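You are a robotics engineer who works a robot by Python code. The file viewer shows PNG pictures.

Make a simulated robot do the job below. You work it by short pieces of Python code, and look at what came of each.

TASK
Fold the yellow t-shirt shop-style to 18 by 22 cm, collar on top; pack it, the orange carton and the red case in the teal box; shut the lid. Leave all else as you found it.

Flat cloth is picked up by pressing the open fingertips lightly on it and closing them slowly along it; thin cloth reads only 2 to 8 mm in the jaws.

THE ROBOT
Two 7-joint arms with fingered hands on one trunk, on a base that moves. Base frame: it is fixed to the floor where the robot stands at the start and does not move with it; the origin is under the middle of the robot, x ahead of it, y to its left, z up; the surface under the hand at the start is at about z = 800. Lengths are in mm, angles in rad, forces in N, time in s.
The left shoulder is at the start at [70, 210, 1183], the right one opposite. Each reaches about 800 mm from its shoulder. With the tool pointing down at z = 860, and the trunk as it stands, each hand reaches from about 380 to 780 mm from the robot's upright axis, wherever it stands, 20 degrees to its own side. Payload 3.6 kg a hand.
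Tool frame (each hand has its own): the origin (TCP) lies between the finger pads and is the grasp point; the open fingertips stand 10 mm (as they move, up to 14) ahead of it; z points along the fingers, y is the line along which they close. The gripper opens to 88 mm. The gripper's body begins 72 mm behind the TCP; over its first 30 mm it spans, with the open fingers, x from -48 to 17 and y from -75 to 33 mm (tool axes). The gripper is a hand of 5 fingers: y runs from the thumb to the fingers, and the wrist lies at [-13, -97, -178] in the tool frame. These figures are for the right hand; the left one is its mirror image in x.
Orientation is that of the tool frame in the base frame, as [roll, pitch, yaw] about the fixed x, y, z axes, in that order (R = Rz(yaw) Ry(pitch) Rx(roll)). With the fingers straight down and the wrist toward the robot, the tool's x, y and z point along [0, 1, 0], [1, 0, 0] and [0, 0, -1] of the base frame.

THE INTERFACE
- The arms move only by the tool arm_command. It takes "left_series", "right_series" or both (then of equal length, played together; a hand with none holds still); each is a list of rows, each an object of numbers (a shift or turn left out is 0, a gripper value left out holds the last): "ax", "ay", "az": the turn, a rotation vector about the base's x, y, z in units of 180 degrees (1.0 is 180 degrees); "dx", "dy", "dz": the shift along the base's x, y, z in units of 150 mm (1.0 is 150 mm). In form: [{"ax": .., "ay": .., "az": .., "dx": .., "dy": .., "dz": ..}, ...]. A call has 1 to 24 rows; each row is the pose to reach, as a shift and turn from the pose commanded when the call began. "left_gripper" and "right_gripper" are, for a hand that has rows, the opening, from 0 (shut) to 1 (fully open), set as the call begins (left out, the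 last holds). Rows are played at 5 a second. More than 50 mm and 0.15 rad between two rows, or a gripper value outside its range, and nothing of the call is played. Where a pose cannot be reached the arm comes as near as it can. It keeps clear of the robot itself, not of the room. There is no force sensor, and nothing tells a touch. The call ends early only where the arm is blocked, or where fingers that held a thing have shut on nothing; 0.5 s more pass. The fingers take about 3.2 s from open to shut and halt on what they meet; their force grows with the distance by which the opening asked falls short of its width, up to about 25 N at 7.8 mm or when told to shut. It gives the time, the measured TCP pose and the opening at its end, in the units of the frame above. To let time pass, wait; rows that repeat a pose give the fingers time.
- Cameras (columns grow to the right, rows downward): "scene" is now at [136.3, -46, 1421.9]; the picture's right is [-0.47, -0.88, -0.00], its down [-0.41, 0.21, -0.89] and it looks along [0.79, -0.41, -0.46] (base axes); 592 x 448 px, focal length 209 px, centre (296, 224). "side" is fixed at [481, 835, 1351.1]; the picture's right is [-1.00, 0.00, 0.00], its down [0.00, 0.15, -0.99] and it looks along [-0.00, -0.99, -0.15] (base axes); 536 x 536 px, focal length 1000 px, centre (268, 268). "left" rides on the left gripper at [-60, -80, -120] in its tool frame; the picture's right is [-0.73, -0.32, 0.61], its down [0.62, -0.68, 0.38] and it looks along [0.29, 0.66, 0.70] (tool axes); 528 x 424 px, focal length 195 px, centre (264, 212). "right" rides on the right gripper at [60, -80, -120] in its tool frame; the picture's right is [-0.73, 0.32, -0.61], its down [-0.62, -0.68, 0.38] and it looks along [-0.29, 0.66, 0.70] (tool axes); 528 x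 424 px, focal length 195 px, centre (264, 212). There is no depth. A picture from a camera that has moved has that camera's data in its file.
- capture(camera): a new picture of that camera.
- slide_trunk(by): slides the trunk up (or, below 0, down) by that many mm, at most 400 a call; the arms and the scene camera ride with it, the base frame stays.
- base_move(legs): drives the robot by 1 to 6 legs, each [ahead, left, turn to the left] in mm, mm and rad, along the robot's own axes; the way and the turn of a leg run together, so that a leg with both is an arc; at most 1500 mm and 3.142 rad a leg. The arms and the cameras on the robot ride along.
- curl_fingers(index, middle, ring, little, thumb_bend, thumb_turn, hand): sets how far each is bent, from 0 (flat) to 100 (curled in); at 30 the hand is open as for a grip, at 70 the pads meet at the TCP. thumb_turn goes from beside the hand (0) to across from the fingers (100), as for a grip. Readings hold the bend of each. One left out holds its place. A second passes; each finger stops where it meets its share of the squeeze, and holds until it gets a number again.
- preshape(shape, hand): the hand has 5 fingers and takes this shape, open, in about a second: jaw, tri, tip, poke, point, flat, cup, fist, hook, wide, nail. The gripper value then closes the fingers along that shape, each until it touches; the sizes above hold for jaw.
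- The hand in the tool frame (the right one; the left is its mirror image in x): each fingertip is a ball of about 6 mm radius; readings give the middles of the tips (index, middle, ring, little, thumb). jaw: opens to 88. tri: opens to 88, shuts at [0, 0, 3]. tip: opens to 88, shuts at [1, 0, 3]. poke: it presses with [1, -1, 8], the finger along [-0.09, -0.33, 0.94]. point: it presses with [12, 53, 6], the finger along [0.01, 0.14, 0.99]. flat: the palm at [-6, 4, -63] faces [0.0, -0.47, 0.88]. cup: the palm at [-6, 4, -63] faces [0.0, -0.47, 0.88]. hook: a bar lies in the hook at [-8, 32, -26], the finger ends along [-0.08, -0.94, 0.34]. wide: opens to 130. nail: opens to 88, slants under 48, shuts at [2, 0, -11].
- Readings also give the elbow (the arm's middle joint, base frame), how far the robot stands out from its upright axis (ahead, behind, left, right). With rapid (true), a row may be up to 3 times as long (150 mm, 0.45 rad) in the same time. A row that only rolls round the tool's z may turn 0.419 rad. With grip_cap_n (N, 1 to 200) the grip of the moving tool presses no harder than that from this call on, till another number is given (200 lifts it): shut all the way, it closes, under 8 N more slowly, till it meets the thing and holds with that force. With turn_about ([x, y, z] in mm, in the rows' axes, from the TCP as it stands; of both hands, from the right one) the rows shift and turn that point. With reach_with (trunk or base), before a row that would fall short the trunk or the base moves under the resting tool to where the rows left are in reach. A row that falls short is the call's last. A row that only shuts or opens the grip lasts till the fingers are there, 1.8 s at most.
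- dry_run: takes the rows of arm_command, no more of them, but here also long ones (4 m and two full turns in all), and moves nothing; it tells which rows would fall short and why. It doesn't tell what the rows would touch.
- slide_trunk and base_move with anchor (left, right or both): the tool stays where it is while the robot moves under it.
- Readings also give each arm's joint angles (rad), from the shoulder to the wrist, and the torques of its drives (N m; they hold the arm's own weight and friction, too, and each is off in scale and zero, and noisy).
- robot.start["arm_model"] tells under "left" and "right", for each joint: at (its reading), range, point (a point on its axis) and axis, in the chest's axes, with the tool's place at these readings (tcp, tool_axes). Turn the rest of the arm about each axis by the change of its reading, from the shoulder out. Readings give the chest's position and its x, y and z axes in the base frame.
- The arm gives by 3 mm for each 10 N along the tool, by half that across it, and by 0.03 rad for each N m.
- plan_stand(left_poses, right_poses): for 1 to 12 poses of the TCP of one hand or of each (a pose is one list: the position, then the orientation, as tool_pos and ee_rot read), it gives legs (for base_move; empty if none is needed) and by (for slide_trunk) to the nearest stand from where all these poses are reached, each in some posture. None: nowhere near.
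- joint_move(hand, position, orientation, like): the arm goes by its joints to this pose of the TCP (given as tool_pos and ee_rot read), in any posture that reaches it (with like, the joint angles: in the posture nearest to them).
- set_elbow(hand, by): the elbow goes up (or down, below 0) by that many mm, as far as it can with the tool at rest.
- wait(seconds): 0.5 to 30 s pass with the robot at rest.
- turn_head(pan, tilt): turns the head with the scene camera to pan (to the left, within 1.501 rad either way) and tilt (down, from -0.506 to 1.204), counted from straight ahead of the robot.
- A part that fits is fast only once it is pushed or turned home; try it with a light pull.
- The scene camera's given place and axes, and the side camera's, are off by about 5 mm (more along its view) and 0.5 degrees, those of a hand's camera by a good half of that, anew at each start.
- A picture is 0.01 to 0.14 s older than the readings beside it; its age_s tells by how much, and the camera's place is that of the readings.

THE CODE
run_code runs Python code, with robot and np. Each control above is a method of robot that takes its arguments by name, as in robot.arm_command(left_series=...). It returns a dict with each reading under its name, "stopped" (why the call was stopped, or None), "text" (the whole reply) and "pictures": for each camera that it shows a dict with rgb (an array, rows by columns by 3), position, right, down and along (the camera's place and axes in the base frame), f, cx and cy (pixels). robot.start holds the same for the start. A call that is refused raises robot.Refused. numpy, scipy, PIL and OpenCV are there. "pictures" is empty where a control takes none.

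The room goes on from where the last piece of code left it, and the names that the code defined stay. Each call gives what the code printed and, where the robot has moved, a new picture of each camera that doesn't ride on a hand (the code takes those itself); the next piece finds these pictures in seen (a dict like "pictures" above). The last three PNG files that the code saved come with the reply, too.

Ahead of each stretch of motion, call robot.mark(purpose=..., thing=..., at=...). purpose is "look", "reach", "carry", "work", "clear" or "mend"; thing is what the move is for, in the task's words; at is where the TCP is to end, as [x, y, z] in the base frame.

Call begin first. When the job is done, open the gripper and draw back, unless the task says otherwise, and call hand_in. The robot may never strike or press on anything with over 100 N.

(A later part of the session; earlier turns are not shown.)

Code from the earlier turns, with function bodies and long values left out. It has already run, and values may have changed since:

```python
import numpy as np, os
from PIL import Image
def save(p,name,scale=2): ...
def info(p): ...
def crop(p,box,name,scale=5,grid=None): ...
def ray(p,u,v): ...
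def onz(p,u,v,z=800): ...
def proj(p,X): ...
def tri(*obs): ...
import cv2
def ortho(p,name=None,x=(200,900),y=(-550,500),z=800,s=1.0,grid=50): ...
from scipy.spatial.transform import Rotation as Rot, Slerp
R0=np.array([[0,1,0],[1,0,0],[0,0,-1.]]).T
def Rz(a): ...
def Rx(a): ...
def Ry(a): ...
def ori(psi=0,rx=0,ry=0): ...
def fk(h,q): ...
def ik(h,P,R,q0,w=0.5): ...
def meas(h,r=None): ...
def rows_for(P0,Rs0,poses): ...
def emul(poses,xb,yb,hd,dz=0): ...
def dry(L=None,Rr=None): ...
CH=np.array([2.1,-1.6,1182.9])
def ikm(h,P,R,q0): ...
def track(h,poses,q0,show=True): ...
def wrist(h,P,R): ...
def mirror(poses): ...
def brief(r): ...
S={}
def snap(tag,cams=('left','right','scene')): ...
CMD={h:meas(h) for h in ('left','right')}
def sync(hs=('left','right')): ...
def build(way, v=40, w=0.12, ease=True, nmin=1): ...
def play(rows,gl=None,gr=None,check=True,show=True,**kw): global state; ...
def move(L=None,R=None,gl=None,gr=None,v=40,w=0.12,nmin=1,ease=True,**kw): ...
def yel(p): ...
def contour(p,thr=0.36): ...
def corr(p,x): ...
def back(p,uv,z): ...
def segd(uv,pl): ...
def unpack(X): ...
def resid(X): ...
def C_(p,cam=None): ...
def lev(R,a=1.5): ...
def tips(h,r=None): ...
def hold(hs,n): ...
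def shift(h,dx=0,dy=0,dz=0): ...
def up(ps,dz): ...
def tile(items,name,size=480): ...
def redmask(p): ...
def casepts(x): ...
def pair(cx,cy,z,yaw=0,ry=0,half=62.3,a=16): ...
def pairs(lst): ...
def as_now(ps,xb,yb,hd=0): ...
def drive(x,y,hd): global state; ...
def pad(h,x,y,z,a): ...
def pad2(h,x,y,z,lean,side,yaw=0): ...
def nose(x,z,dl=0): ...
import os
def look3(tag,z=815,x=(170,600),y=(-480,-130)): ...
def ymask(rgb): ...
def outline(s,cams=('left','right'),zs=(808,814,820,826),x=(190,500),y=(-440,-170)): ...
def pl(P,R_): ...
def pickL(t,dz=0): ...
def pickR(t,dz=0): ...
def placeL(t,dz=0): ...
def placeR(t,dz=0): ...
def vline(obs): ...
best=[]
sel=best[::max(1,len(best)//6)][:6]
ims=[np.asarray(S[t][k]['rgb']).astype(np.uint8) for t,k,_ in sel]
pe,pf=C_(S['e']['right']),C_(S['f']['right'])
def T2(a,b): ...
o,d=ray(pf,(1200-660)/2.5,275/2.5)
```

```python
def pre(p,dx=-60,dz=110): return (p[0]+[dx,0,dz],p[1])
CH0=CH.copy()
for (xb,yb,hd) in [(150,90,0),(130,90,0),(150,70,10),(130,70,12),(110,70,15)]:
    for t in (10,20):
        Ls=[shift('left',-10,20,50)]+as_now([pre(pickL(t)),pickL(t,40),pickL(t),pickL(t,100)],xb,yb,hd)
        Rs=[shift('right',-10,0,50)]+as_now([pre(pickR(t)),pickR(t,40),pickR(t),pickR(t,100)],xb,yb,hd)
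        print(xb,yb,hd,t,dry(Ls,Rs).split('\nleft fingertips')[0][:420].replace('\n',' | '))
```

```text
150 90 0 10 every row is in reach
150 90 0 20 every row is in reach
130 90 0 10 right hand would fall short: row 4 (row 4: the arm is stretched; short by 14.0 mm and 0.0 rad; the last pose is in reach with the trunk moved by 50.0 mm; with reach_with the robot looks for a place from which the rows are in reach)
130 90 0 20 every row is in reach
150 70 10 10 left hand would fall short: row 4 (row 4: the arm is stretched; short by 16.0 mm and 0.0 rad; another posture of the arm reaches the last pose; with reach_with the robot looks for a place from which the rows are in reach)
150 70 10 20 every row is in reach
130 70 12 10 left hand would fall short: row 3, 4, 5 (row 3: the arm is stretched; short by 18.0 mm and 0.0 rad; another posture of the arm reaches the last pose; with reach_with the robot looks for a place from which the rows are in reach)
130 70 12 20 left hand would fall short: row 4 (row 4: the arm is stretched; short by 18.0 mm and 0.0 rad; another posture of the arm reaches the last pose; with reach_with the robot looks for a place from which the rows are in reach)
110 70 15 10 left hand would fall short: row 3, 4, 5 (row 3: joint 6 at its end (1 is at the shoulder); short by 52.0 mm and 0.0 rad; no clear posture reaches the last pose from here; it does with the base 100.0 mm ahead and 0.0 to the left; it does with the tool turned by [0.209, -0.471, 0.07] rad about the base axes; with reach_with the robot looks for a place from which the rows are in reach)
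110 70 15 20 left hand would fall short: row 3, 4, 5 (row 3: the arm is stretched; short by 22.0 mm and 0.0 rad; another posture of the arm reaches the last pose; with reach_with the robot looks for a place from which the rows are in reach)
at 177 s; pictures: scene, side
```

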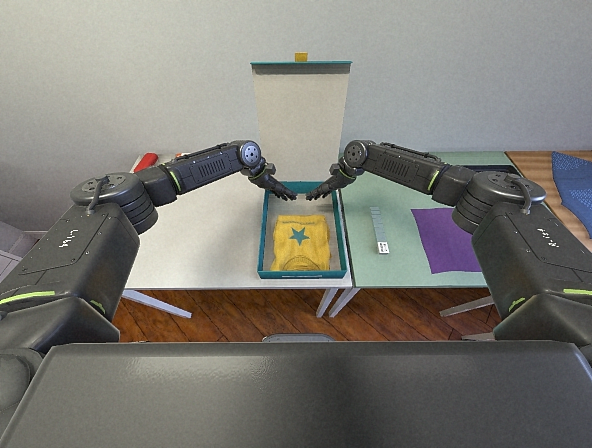

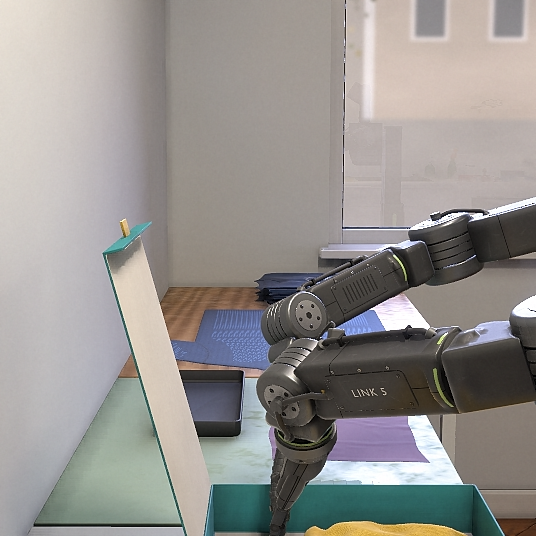

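```python
HX,HZ=553.,868.
def lidpt(th,r,n=0,y=-305):
    a=np.radians(th); return np.array([HX-r*np.cos(a)+n*np.sin(a),y,HZ+r*np.sin(a)+n*np.cos(a)])
def tabpose(th,m0=-25,m1=25,r=372,n=-10,beta=0):
    mis=m1+(m0-m1)*th/105
    return (lidpt(th,r,n),Ry(th-90+mis)@Rx(beta)@R0)
print(lidpt(105,378,-10),lidpt(0,378,-10))
def short(t): 
    t=t.split('\nleft fingertips')[0].split('\nright fingertips')[0]
    import re
    return re.sub(r';\s*(with reach_with|another|no clear|the last pose)[^)]*','',t).replace('\n',' | ')[:200]
for xb,yb in [(-120,-290),(-60,-290),(-120,-200),(-60,-200),(-180,-290)]:
    Ls=as_now([placeL(15,130),placeL(15,0)],xb,yb); Rs=as_now([placeR(15,130),placeR(15,0)],xb,yb)
    park={'left':as_now([(np.array([400,-30,980.]),ori(-45))],xb,yb),'right':as_now([(np.array([400,-560,980.]),ori(45))],xb,yb)}
    print(xb,yb,'L',short(dry(park['left']+Ls,park['right']*3)),'R',short(dry(park['left']*3,park['right']+Rs)))
    for dz in(-100,0,100):
        for m0,m1 in[(-25,25),(-35,35)]:
            arc=[(np.array([480,-330,1150.]),ori(0,0,-20)),(np.array([520,-310,1290.]),ori(0,0,-10))]+[tabpose(th,m0,m1) for th in(105,90,75,60,45,30,15,0)]
            Rs=up(as_now(arc,xb,yb),dz); Lp=as_now([(np.array([xb+450,yb+330,1050.]),ori(0))],xb,yb)*len(Rs)
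            print('    lid',dz,m0,m1,short(dry(Lp,Rs)))
```

```text
[ 641.17434079 -305.         1235.70815279] [ 175. -305.  858.]
-120 -290 L every row is in reach R every row is in reach
    lid -100 -25 25 right hand would fall short: row 3, 7, 8, 9, 10 (row 3: the arm is stretched; short by 59.0 mm and 0.0 rad)
    lid -100 -35 35 right hand would fall short: row 3, 7, 8, 9, 10 (row 3: the arm is stretched; short by 10.0 mm and 0.017 rad)
    lid 0 -25 25 right hand would fall short: row 3, 7, 8, 9, 10 (row 3: the arm is stretched; short by 9.0 mm and 0.0 rad)
    lid 0 -35 35 right hand would fall short: row 7, 8, 9, 10 (row 7: the arm would meet the robot's body; short by 18.0 mm and 0.017 rad)
    lid 100 -25 25 right hand would fall short: row 7, 8, 9, 10 (row 7: the arm would meet the robot's body; short by 73.0 mm and 0.105 rad)
    lid 100 -35 35 right hand would fall short: row 7, 8, 9, 10 (row 7: the arm would meet the robot's body; short by 76.0 mm and 0.07 rad)
-60 -290 L every row is in reach R every row is in reach
    lid -100 -25 25 right hand would fall short: row 7, 8, 9, 10 (row 7: joint 4 at its end (1 is at the shoulder); short by 54.0 mm and 0.07 rad)
    lid -100 -35 35 right hand would fall short: row 7, 8, 9, 10 (row 7: joint 4 at its end (1 is at the shoulder); short by 54.0 mm and 0.052 rad)
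    lid 0 -25 25 right hand would fall short: row 7, 8, 9, 10 (row 7: joint 4, 6 at its end (1 is at the shoulder); short by 82.0 mm and 0.122 rad)
    lid 0 -35 35 right hand would fall short: row 7, 8, 9, 10 (row 7: joint 4, 6 at its end (1 is at the shoulder); short by 84.0 mm and 0.087 rad)
    lid 100 -25 25 right hand would fall short: row 6, 7, 8, 9, 10 (row 6: the arm would meet the robot's body; short by 5.0 mm and 0.0 rad)
    lid 100 -35 35 right hand would fall short: row 6, 7, 8, 9, 10 (row 6: the arm would meet the robot's body; short by 14.0 mm and 0.017 rad)
-120 -200 L every row is in reach R every row is in reach
    lid -100 -25 25 right hand would fall short: row 3, 7, 8, 9, 10 (row 3: the arm is stretched; short by 25.0 mm and 0.0 rad)
    lid -100 -35 35 right hand would fall short: row 7, 8, 9, 10 (row 7: joint 4 at its end (1 is at the shoulder); short by 66.0 mm and 0.07 rad)
    lid 0 -25 25 right hand would fall short: row 7, 8, 9, 10 (row 7: joint 4, 6 at its end (1 is at the shoulder); short by 89.0 mm and 0.122 rad)
    lid 0 -35 35 right hand would fall short: row 7, 8, 9, 10 (row 7: joint 4, 6 at its end (1 is at the shoulder); short by 92.0 mm and 0.087 rad)
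    lid 100 -25 25 right hand would fall short: row 6, 7, 8, 9, 10 (row 6: joint 3, 6 at its end (1 is at the shoulder); short by 7.0 mm and 0.017 rad)
    lid 100 -35 35 right hand would fall short: row 6, 7, 8, 9, 10 (row 6: joint 3, 6 at its end (1 is at the shoulder); short by 14.0 mm and 0.017 rad)
-60 -200 L every row is in reach R every row is in reach
    lid -100 -25 25 right hand would fall short: row 6, 7, 8, 9, 10 (row 6: joint 4 at its end (1 is at the shoulder); short by 9.0 mm and 0.017 rad)
    lid -100 -35 35 right hand would fall short: row 6, 7, 8, 9, 10 (row 6: joint 4 at its end (1 is at the shoulder); short by 14.0 mm and 0.017 rad)
    lid 0 -25 25 right hand would fall short: row 6, 7, 8, 9, 10 (row 6: joint 4 at its end (1 is at the shoulder); short by 44.0 mm and 0.07 rad)
    lid 0 -35 35 right hand would fall short: row 6, 7, 8, 9, 10 (row 6: joint 4, 6 at its end (1 is at the shoulder); short by 50.0 mm and 0.052 rad)
    lid 100 -25 25 right hand would fall short: row 6, 7, 8, 9, 10 (row 6: joint 4, 6 at its end (1 is at the shoulder); short by 47.0 mm and 0.07 rad)
    lid 100 -35 35 right hand would fall short: row 6, 7, 8, 9, 10 (row 6: joint 3, 4, 6 at its end (1 is at the shoulder); short by 50.0 mm and 0.052 rad)
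-180 -290 L every row is in reach R every row is in reach
    lid -100 -25 25 right hand would fall short: row 2, 3, 4, 8, 9, 10 (row 2: the arm is stretched; short by 10.0 mm and 0.017 rad)
    lid -100 -35 35 right hand would fall short: row 2, 3, 4, 8, 9, 10 (row 2: the arm is stretched; short by 10.0 mm and 0.017 rad)
    lid 0 -25 25 right hand would fall short: row 3, 4, 8, 9, 10 (row 3: the arm is stretched; short by 85.0 mm and 0.0 rad)
    lid 0 -35 35 right hand would fall short: row 3, 8, 9, 10 (row 3: the arm is stretched; short by 62.0 mm and 0.07 rad)
    lid 100 -25 25 right hand would fall short: row 3, 7, 8, 9, 10 (row 3: the arm is stretched; short by 59.0 mm and 0.0 rad)
    lid 100 -35 35 right hand would fall short: row 3 (row 3: the arm is stretched; short by 35.0 mm and 0.052 rad)
at 177 s; pictures: scene, side
```

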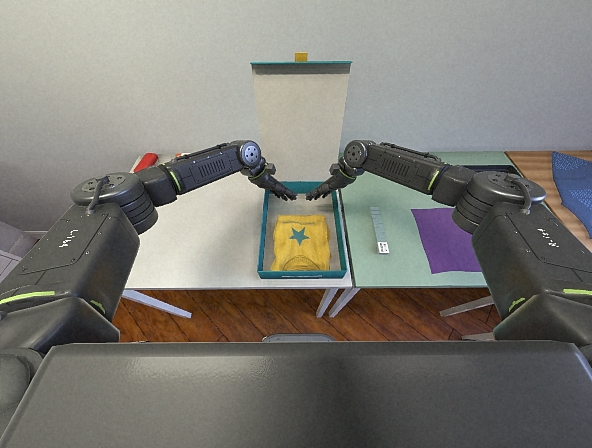

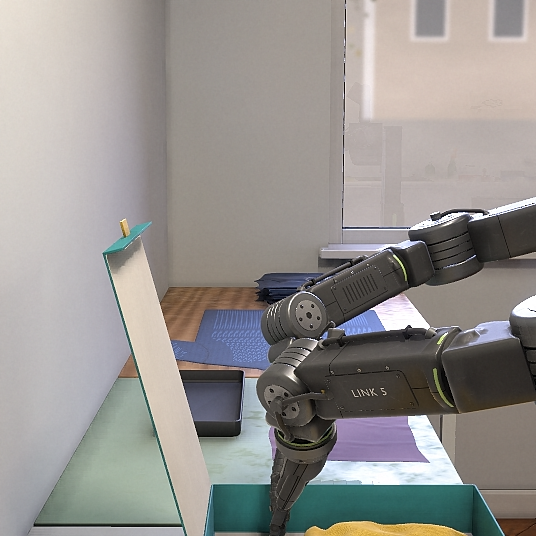

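```python
robot.mark(purpose='reach',thing='orange carton and red case',at=[715.5,206.5,813.])
state=robot.preshape(shape='jaw',hand='left'); state=robot.preshape(shape='jaw',hand='right')
XB,YB=150,90; T=15
Lp=as_now([pre(pickL(T),-70,120)],XB,YB); Rp=as_now([pre(pickR(T),-70,120)],XB,YB)
print(Lp[0][0],Rp[0][0])
mid=lambda h,p,f,d:( (1-f)*CMD[h][0]+f*p[0]+np.array(d), Slerp([0,1],Rot.from_matrix([CMD[h][1],p[1]]))(f).as_matrix())
move(L=[mid('left',Lp[0],0.4,[0,15,25]),Lp[0]],R=[mid('right',Rp[0],0.4,[0,-25,35]),Rp[0]],gl=1,gr=1,v=42,w=0.135)
print(state['left_elbow'],state['right_elbow'],state['stands out'])
s=snap('p0',('left','right','scene'))
Image.fromarray(np.hstack([s['left']['rgb'],s['right']['rgb']]).astype(np.uint8)).resize((1584,636),Image.LANCZOS).save('a.png')
```

```text
[367.329154  -19.3530037 935.       ] [ 371.79208522 -179.82911483  933.        ]
t 183.1 stopped None base [-123.0, -299.3, 0.006] chest [-119.1, -296.7, 1255.1]
  left [367.9, -18.4, 934.6] [3.138, -0.26, -0.116] open 82.9 q [1.038, 1.154, -1.326, 1.623, 1.991, -0.967, -1.587] tq [11.61, 5.08, 6.21, 1.9, 0.41, 0.1, 0.25]
  right [372.9, -179.5, 932.3] [-3.138, 0.262, -3.125] open 82.5 q [1.271, 0.227, -1.646, 1.51, 1.22, -0.728, -0.325] tq [13.08, -0.37, 6.73, 1.89, 0.05, 0.54, -0.02]
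[78.0, 182.0, 1185.0] [239.0, -548.0, 1163.0] [530.0, 270.0, 550.0, 310.0]
at 183 s; pictures: scene, side, a.png
```

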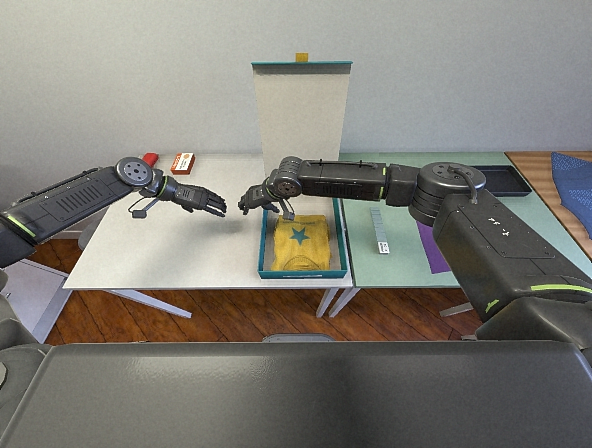

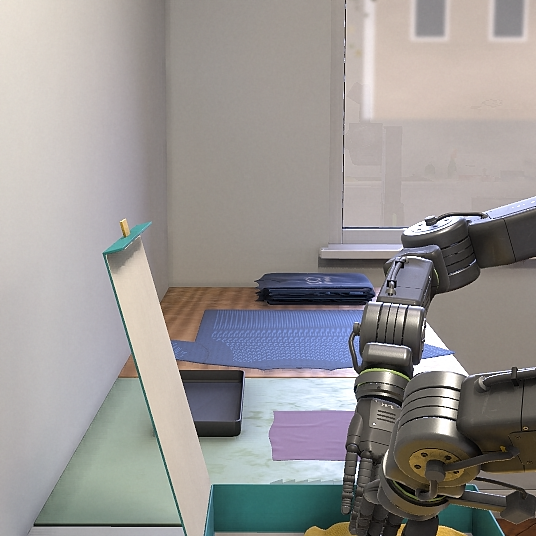

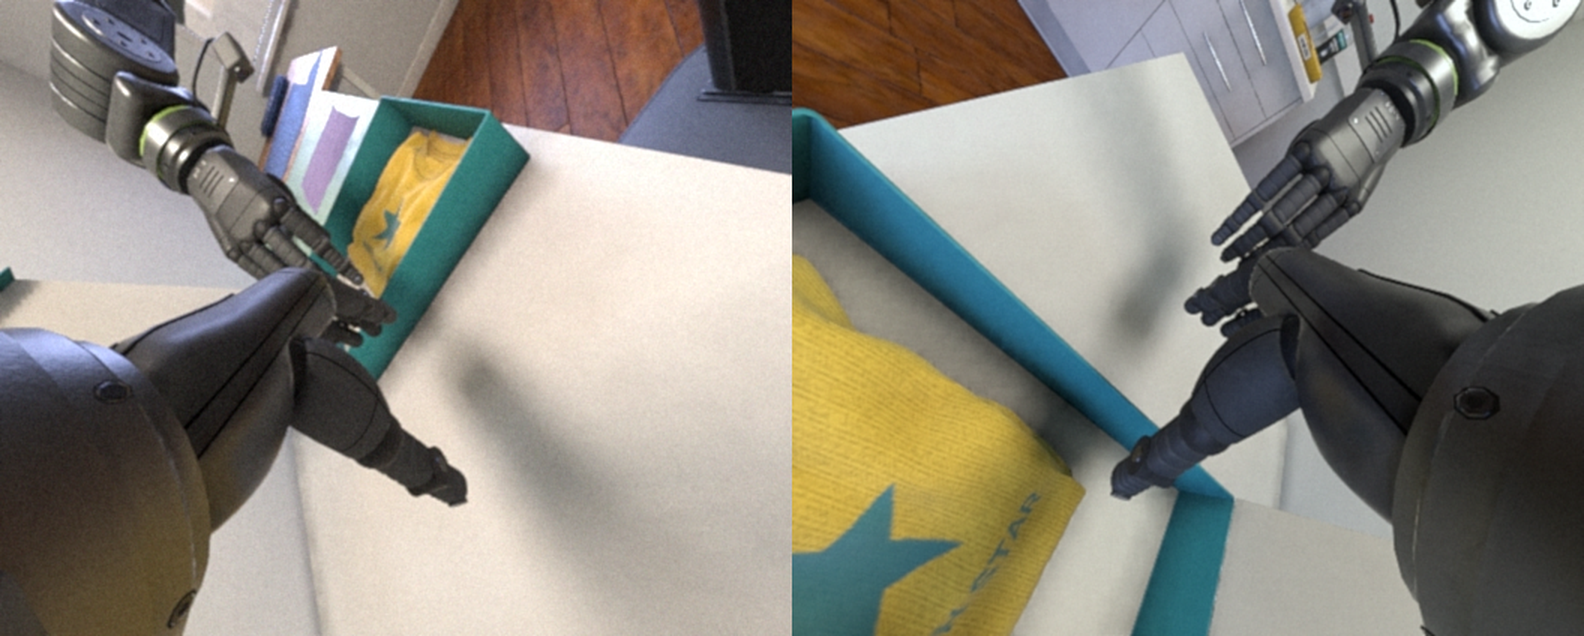

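```python
robot.mark(purpose='reach',thing='orange carton and red case',at=[645.,206.5,933.])
drive(150,95,0.0)
print(state['left_elbow'],state['right_elbow'])
s=snap('p1',('left','right','scene'))
ims=[]
for k in('left','right','scene'):
    ortho(C_(s[k]),'/tmp/o.bmp',x=(620,810),y=(130,440),z=825,s=1.7,grid=20); ims.append(np.array(Image.open('/tmp/o.bmp')))
Image.fromarray(np.hstack(ims)).save('c.png')
Image.fromarray(np.hstack([s['left']['rgb'],s['right']['rgb']]).astype(np.uint8)).resize((1584,636),Image.LANCZOS).save('a.png')
```

```text
t 186.3 stopped None base [143.3, 89.2, -0.003] chest [152.4, 90.1, 1255.0]
  left [641.3, 364.6, 934.0] [3.138, -0.258, -0.123] open 82.9 q [1.037, 1.154, -1.325, 1.621, 1.991, -0.969, -1.587] tq [11.8, 5.84, 6.01, 2.02, 0.36, 0.18, 0.26]
  right [645.0, 203.3, 932.3] [-3.136, 0.262, -3.131] open 82.5 q [1.271, 0.229, -1.646, 1.511, 1.22, -0.73, -0.323] tq [12.8, -0.18, 6.59, 1.68, -0.09, 0.58, 0.07]
[353.0, 566.0, 1185.0] [508.0, -165.0, 1163.0]
at 186 s; pictures: scene, side, c.png, a.png
```

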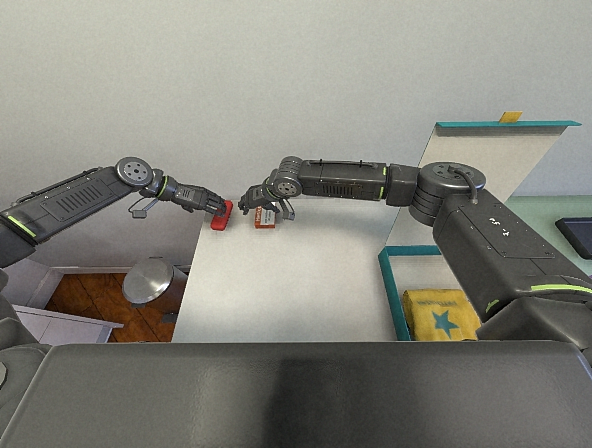

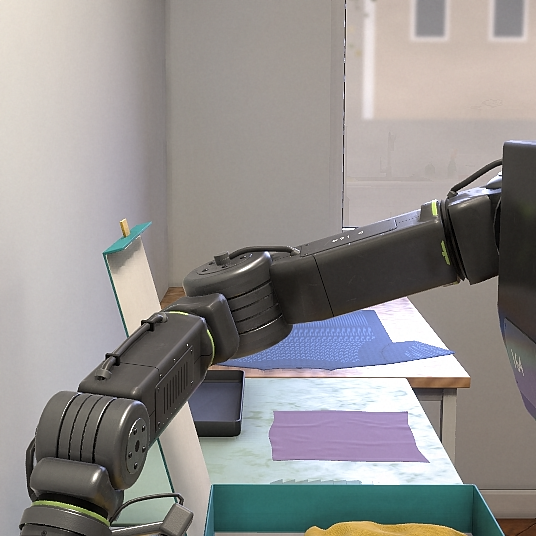

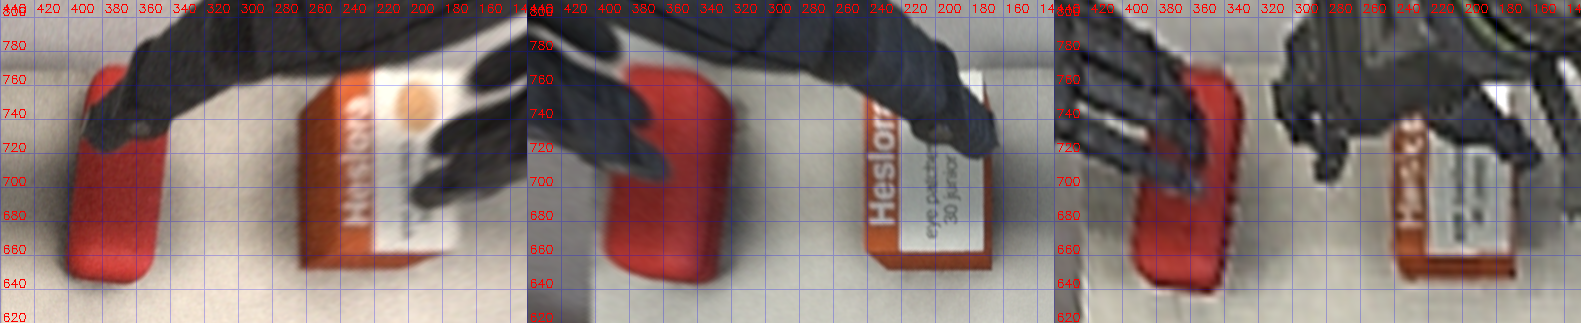

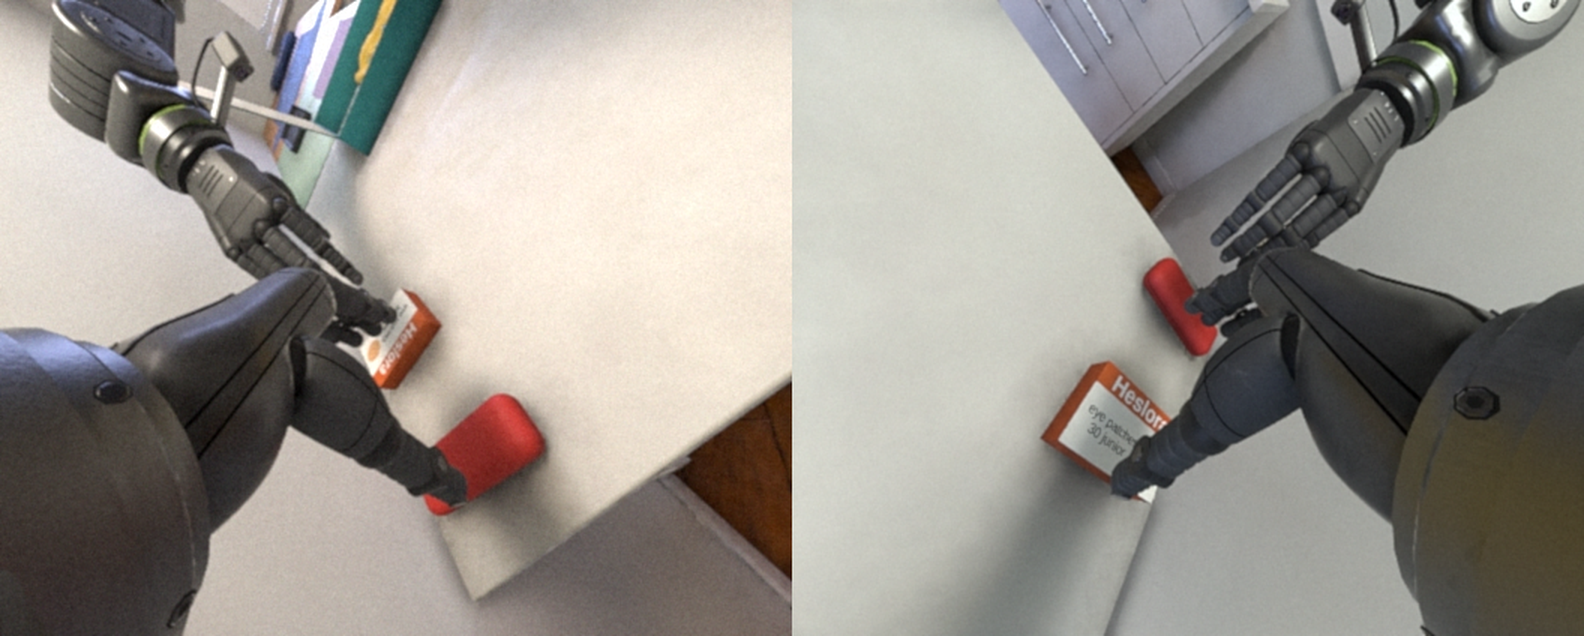

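```python
def boxpts(c,dims,yaw,z0):
    l,w,h=dims; P=np.array([[sx*l/2,sy*w/2,z] for z in(0,h) for sx,sy in((-1,-1),(1,-1),(1,1),(-1,1))]); return P@Rz(yaw).T+[c[0],c[1],z0]
EDG=[(0,1),(1,2),(2,3),(3,0),(4,5),(5,6),(6,7),(7,4),(0,4),(1,5),(2,6),(3,7)]
def overlay(p,boxes,box,sc=5):
    im=np.array(Image.fromarray(np.asarray(p['rgb']).astype(np.uint8)).crop(box).resize(((box[2]-box[0])*sc,(box[3]-box[1])*sc),Image.BICUBIC))
    for B in boxes:
        uv=(proj(p,B)-box[:2])*sc
        for a,b in EDG: cv2.line(im,tuple(int(v) for v in uv[a]),tuple(int(v) for v in uv[b]),(0,80,255),1,cv2.LINE_AA)
    return im
s=S['p1']; Lc,Rc=C_(s['left']),C_(s['right'])
print('carton near-left top',tri((Lc,441/1.5-0,324/1.5),(Rc,(1093-792)/1.5,364/1.5)))
B=[boxpts((714,206.5),(103,71,25),0.7,799.5),boxpts((710,369),(121,50,28.5),-7,799.5)]
Image.fromarray(np.hstack([overlay(Lc,B,(225,185,385,355)),overlay(Rc,B,(150,165,310,335))])).save('a.png')
```

```text
carton near-left top (array([661.9, 241. , 802. ]), [0.3, 0.3])
at 186 s; pictures: a.png
```

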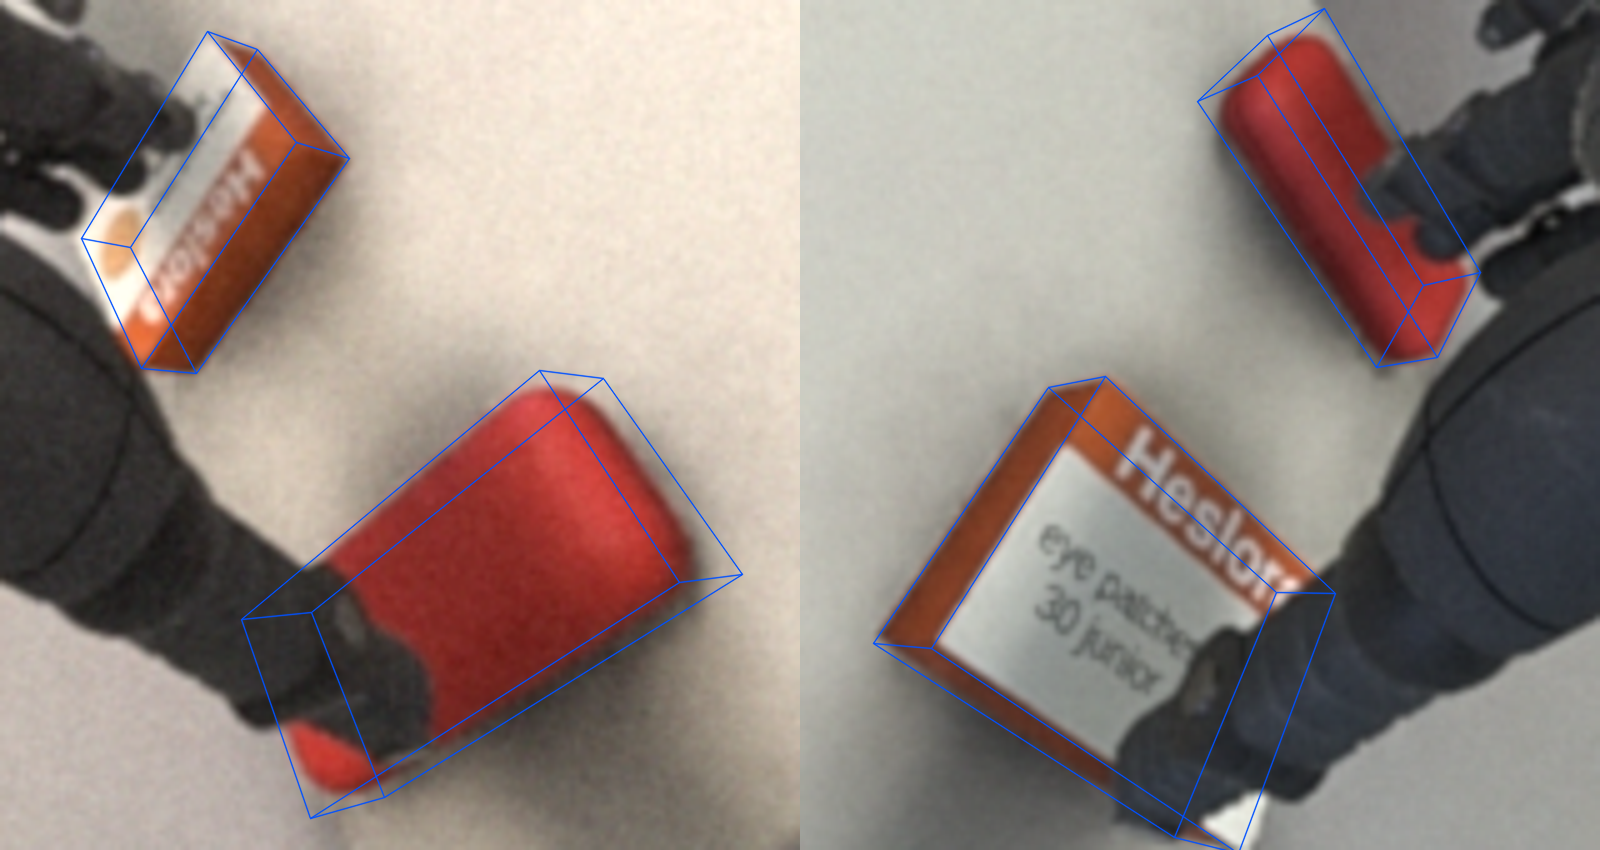

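```python
def gL(dz=0,dx=0): return (np.array([707+dx,368.4,818.+dz]),Rz(-7)@ori(-90,0,-15))
def gR(dz=0,dx=0): return (np.array([711+dx,206.5,816.+dz]),Rz(0.7)@ori(90,0,-15))
print(short(dry([gL(50,-12),gL()],[gR(50,-12),gR()])))
robot.mark(purpose='reach',thing='orange carton and red case',at=[711,206.5,816.])
move(L=[gL(70,-18),gL(30,-2)],R=[gR(70,-18),gR(30,-2)],gl=0.85,gr=1,v=32)
s=snap('p2',('left','right','scene')); Lc,Rc=C_(s['left']),C_(s['right'])
Image.fromarray(np.hstack([overlay(Lc,B,(130,110,400,380),3),overlay(Rc,B,(130,110,400,380),3)])).save('a.png')
print(tips('left'),tips('right'))
```

```text
every row is in reach
t 188.4 stopped None base [143.3, 89.2, -0.003] chest [152.4, 89.3, 1255.1]
  left [705.1, 367.7, 848.3] [3.14, -0.26, -0.125] open 78.4 q [0.958, 0.833, -1.283, 1.082, 2.028, -1.025, -1.873] tq [14.56, 6.06, 5.1, 2.38, 0.42, -0.07, 0.27]
  right [709.1, 205.9, 846.0] [3.138, 0.264, -3.132] open 82.5 q [1.096, 0.028, -1.567, 0.932, 1.501, -0.635, -0.908] tq [13.96, -1.54, 4.94, 2.18, 0.14, 0.47, 0.06]
[[696.3 326.1 842.6]
 [708.3 324.1 848.4]
 [722.3 321.5 854.6]
 [730.8 320.2 871.1]
 [710.7 411.1 845.4]] [[704.3 253.6 841.8]
 [718.4 256.3 846.3]
 [730.3 256.4 852.4]
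 [739.8 254.9 871.2]
 [710.  155.4 844.8]]
at 188 s; pictures: scene, side, a.png
```

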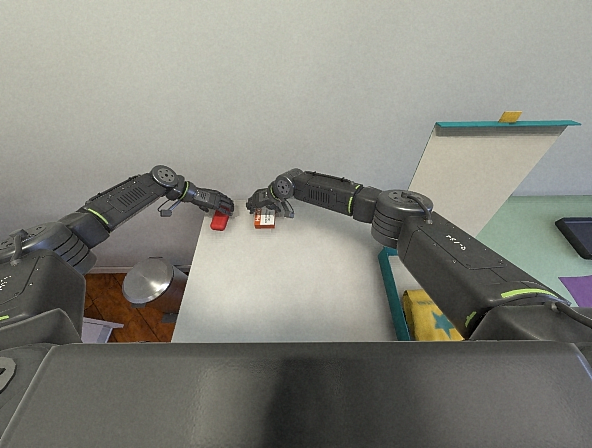

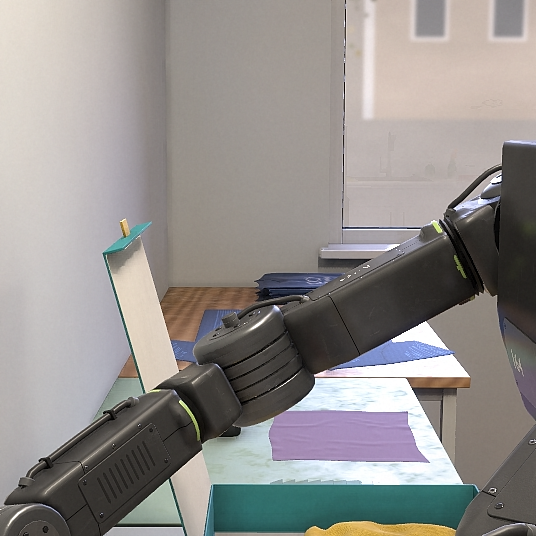

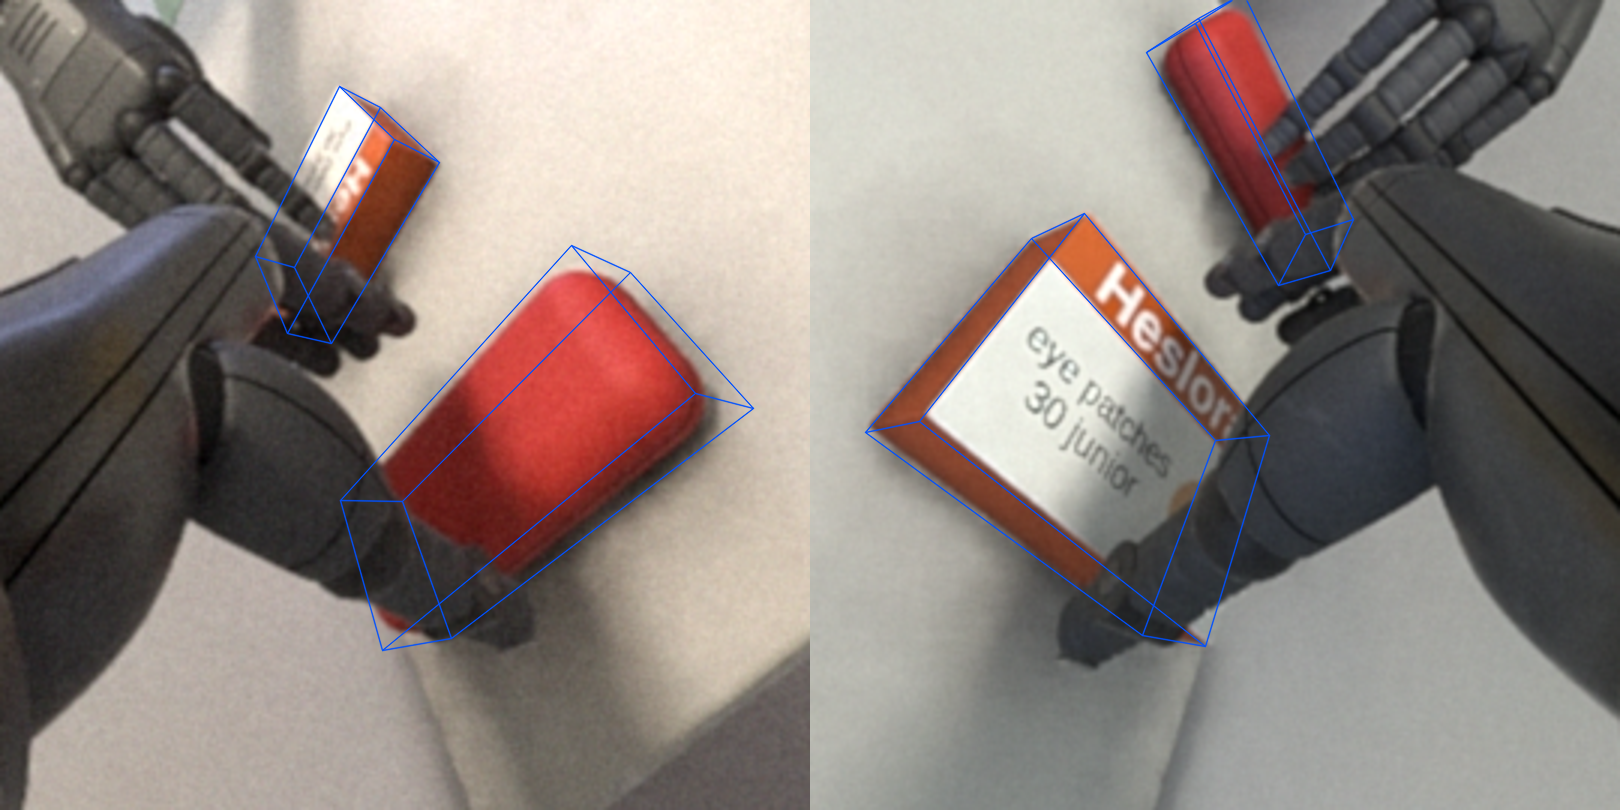

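```python
gr_=(gR()[0]+[0,1.2,-0.5],gR()[1])
move(L=[gL()],R=[gr_],v=12)
print(tips('left')[:,2],tips('right')[:,2])
state=play(hold(('left','right'),7),gl=0.36,gr=0.6,grip_cap_n=6)
print(state['text'][:100]); print(tips('left'),tips('right'))
s=snap('p3',('left','right','scene')); Lc,Rc=C_(s['left']),C_(s['right'])
Image.fromarray(np.hstack([overlay(Lc,B,(130,110,400,380),3),overlay(Rc,B,(130,110,400,380),3)])).save('a.png')
```

```text
t 189.9 stopped None base [143.3, 89.2, -0.003] chest [152.3, 89.3, 1255.1]
  left [707.1, 367.3, 819.3] [3.14, -0.26, -0.125] open 78.4 q [0.916, 0.763, -1.262, 0.962, 2.035, -1.023, -1.957] tq [14.41, 5.8, 4.32, 2.35, 0.42, -0.03, 0.26]
  right [710.9, 207.0, 815.2] [3.138, 0.264, -3.132] open 82.5 q [1.028, -0.04, -1.524, 0.773, 1.55, -0.618, -1.066] tq [12.97, -1.97, 3.97, 2.36, 0.12, 0.43, 0.05]
[814.6 819.4 825.6 842.1 816.4] [811.  815.5 821.6 840.4 814. ]
t 192.2 stopped None base [143.3, 89.2, -0.003] chest [152.4, 89.3, 1255.1]
  left [707.1, 367.3, 819.3] [3.138, -0.26, -0.125] open 47.4 q [0.916, 0.763, -1.262, 0.962, 2.035, -1.023, -1.957] tq [14.27, 5.25, 4.42, 2.04, 0.45, -0.05, 0.24]
  right [711.1, 206.8, 815.2] [3.138, 0.264, -3.132] open 65.5 q [1.03, -0.04, -1.525, 0.773, 1.55, -0.62, -1.066] tq [13.47, -2.29, 4.05, 2.2, 0.18, 0.43, 0.05]
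time: 192.2
left_tool_pos: [707.1, 367.3, 819.3]
left_ee_rot: [3.138, -0.26, -0.125]
left_opening: 4
[[699.6 339.3 814.2]
 [714.4 338.9 817.9]
 [726.3 337.3 825.3]
 [736.  339.  838.6]
 [710.8 400.7 816.7]] [[706.3 246.9 809.8]
 [719.7 247.8 814.9]
 [732.6 247.2 821.1]
 [742.8 243.6 834.9]
 [710.4 169.1 812.8]]
at 192 s; pictures: scene, side, a.png
```

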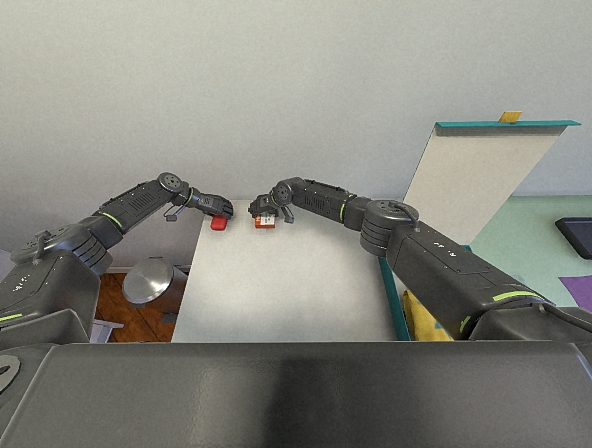

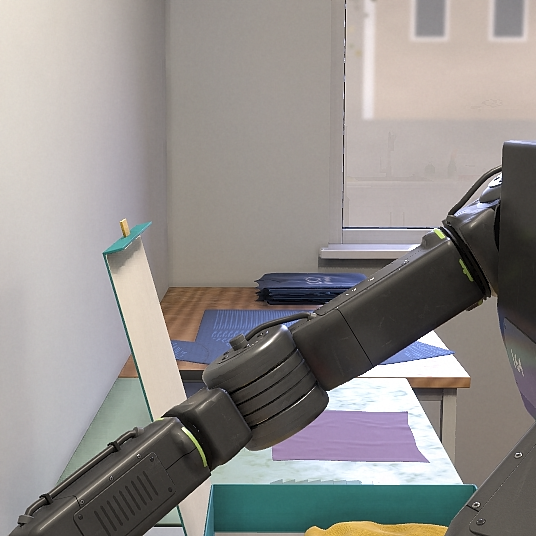

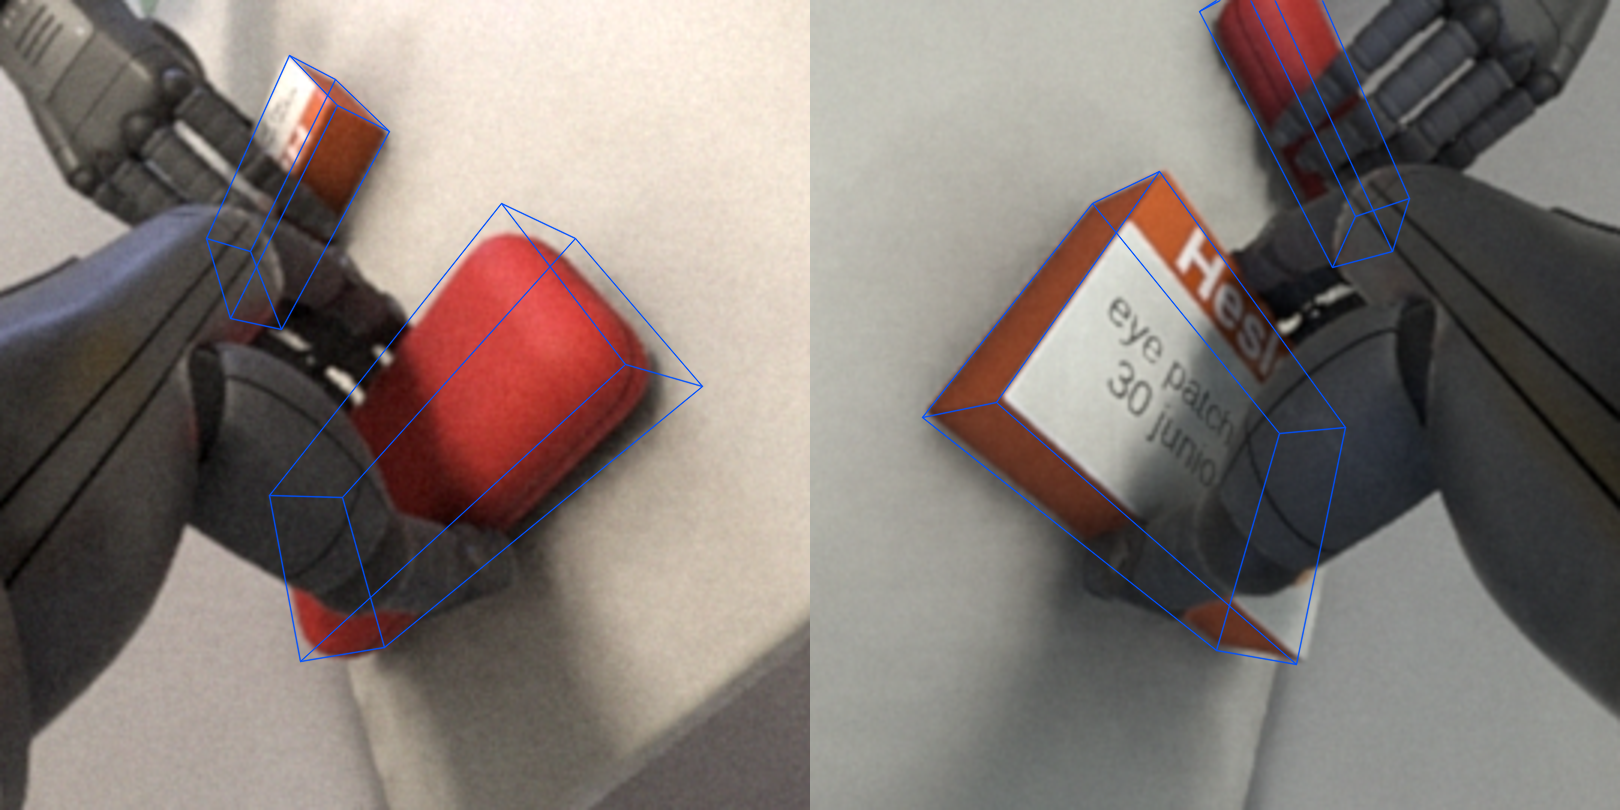

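```python
OBJ={}
for h,Bx in(('right',B[0]),('left',B[1])):
    P,R_=meas(h); OBJ[h]=(Bx-P)@R_
def inhand(h): 
    P,R_=meas(h); return P+OBJ[h]@R_.T
robot.mark(purpose='carry',thing='orange carton and red case',at=[488,-373,818.])
move(L=[gL(12),gL(40,-6)],R=[(gr_[0]+[0,0,12],gr_[1]),(gr_[0]+[-6,0,40],gr_[1])],v=12)
s=snap('p4',('left','right','scene')); Lc,Rc=C_(s['left']),C_(s['right']); Bh=[inhand('right'),inhand('left')]
Image.fromarray(np.hstack([overlay(Lc,Bh,(130,110,400,380),3),overlay(Rc,Bh,(130,110,400,380),3)])).save('a.png')
```

```text
t 193.8 stopped None base [143.3, 89.2, -0.003] chest [152.6, 89.4, 1255.5]
  left [700.9, 367.0, 859.1] [3.14, -0.26, -0.125] open 48.5 q [0.981, 0.869, -1.312, 1.145, 2.039, -1.009, -1.84] tq [14.1, 5.77, 5.49, 2.15, 0.53, -0.05, 0.24]
  right [705.0, 207.1, 855.3] [3.138, 0.264, -3.132] open 65.5 q [1.122, 0.049, -1.595, 0.991, 1.485, -0.632, -0.841] tq [13.9, -1.23, 5.53, 2.19, 0.18, 0.51, -0.01]
at 194 s; pictures: scene, side, a.png
```

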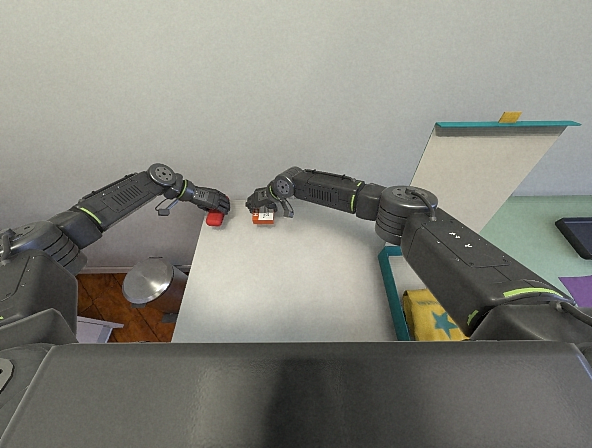

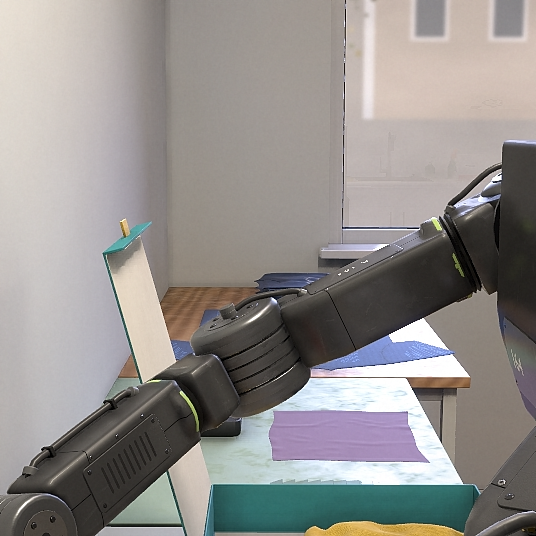

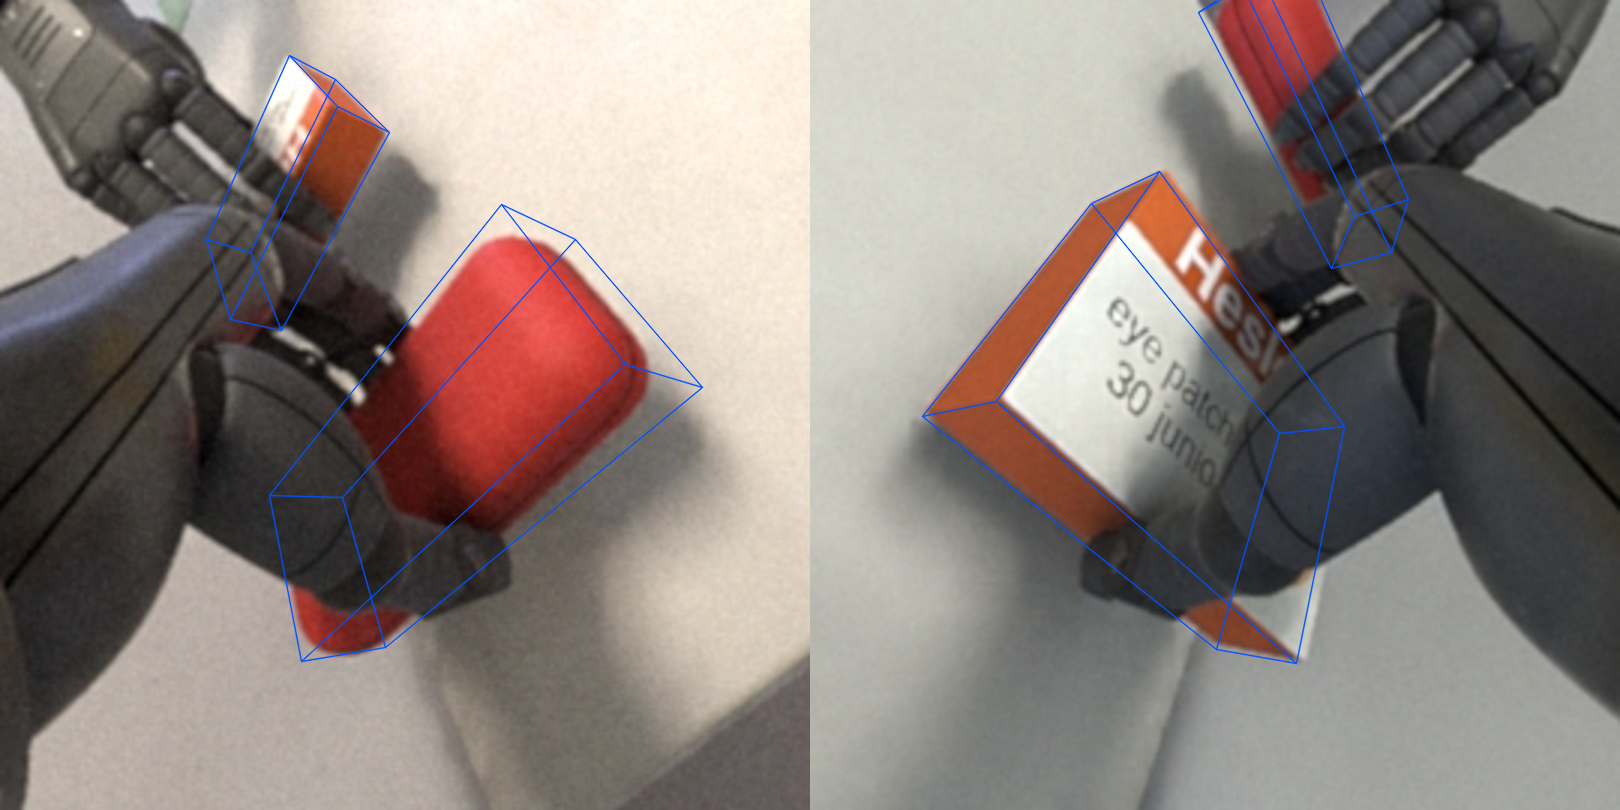

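```python
XB,YB=-95,-290
def to_now(P,R_): return as_now([(np.array(P,float),R_)],XB,YB)[0]
RL=Rz(90)@ori(-90,0,-15); RR=Rz(-90)@ori(90,0,-15)
cl=to_now([315,-90,945],RL); cr=to_now([315,-378,940],RR)
print(cl[0],cr[0])
def mid(h,p,f,d=(0,0,0),fr=None): return ((1-f)*CMD[h][0]+f*p[0]+np.array(d), Slerp([0,1],Rot.from_matrix([CMD[h][1],p[1]]))(f if fr is None else fr).as_matrix())
Ls=[mid('left',cl,0.35,[0,15,28],0.25),cl]; Rs=[mid('right',cr,0.35,[-20,0,28],0.25),cr]
print(short(dry(Ls,Rs)))
robot.mark(purpose='carry',thing='orange carton and red case',at=[488,-373,818.])
move(L=Ls,R=Rs,v=38,w=0.125)
print(state['left_elbow'],state['right_elbow'])
s=snap('p5',('left','right','scene')); Lc,Rc=C_(s['left']),C_(s['right']); Bh=[inhand('right'),inhand('left')]
Image.fromarray(np.hstack([overlay(Lc,Bh,(130,110,400,380),3),overlay(Rc,Bh,(130,110,400,380),3)])).save('a.png')
```

```text
[553.8981541  287.96910185 945.        ] [ 5.53034155e+02 -2.96021553e-02  9.40000000e+02]
every row is in reach
t 198.4 stopped None base [143.3, 89.2, -0.003] chest [151.7, 88.3, 1256.0]
  left [553.3, 286.4, 945.6] [3.142, -0.26, 1.562] open 48.8 q [1.758, 0.789, -2.353, 2.393, 0.52, -1.407, 1.798] tq [12.04, -1.07, 4.42, 1.52, -0.37, -0.29, 0.21]
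  right [552.8, -1.0, 940.9] [3.14, 0.26, 1.57] open 67.3 q [1.812, 0.251, -2.337, 2.238, 0.801, -1.412, 2.119] tq [11.03, 0.52, 4.43, 0.32, -0.35, -0.46, 0.03]
[450.0, 500.0, 1279.0] [516.0, -180.0, 1309.0]
at 198 s; pictures: scene, side, a.png
```

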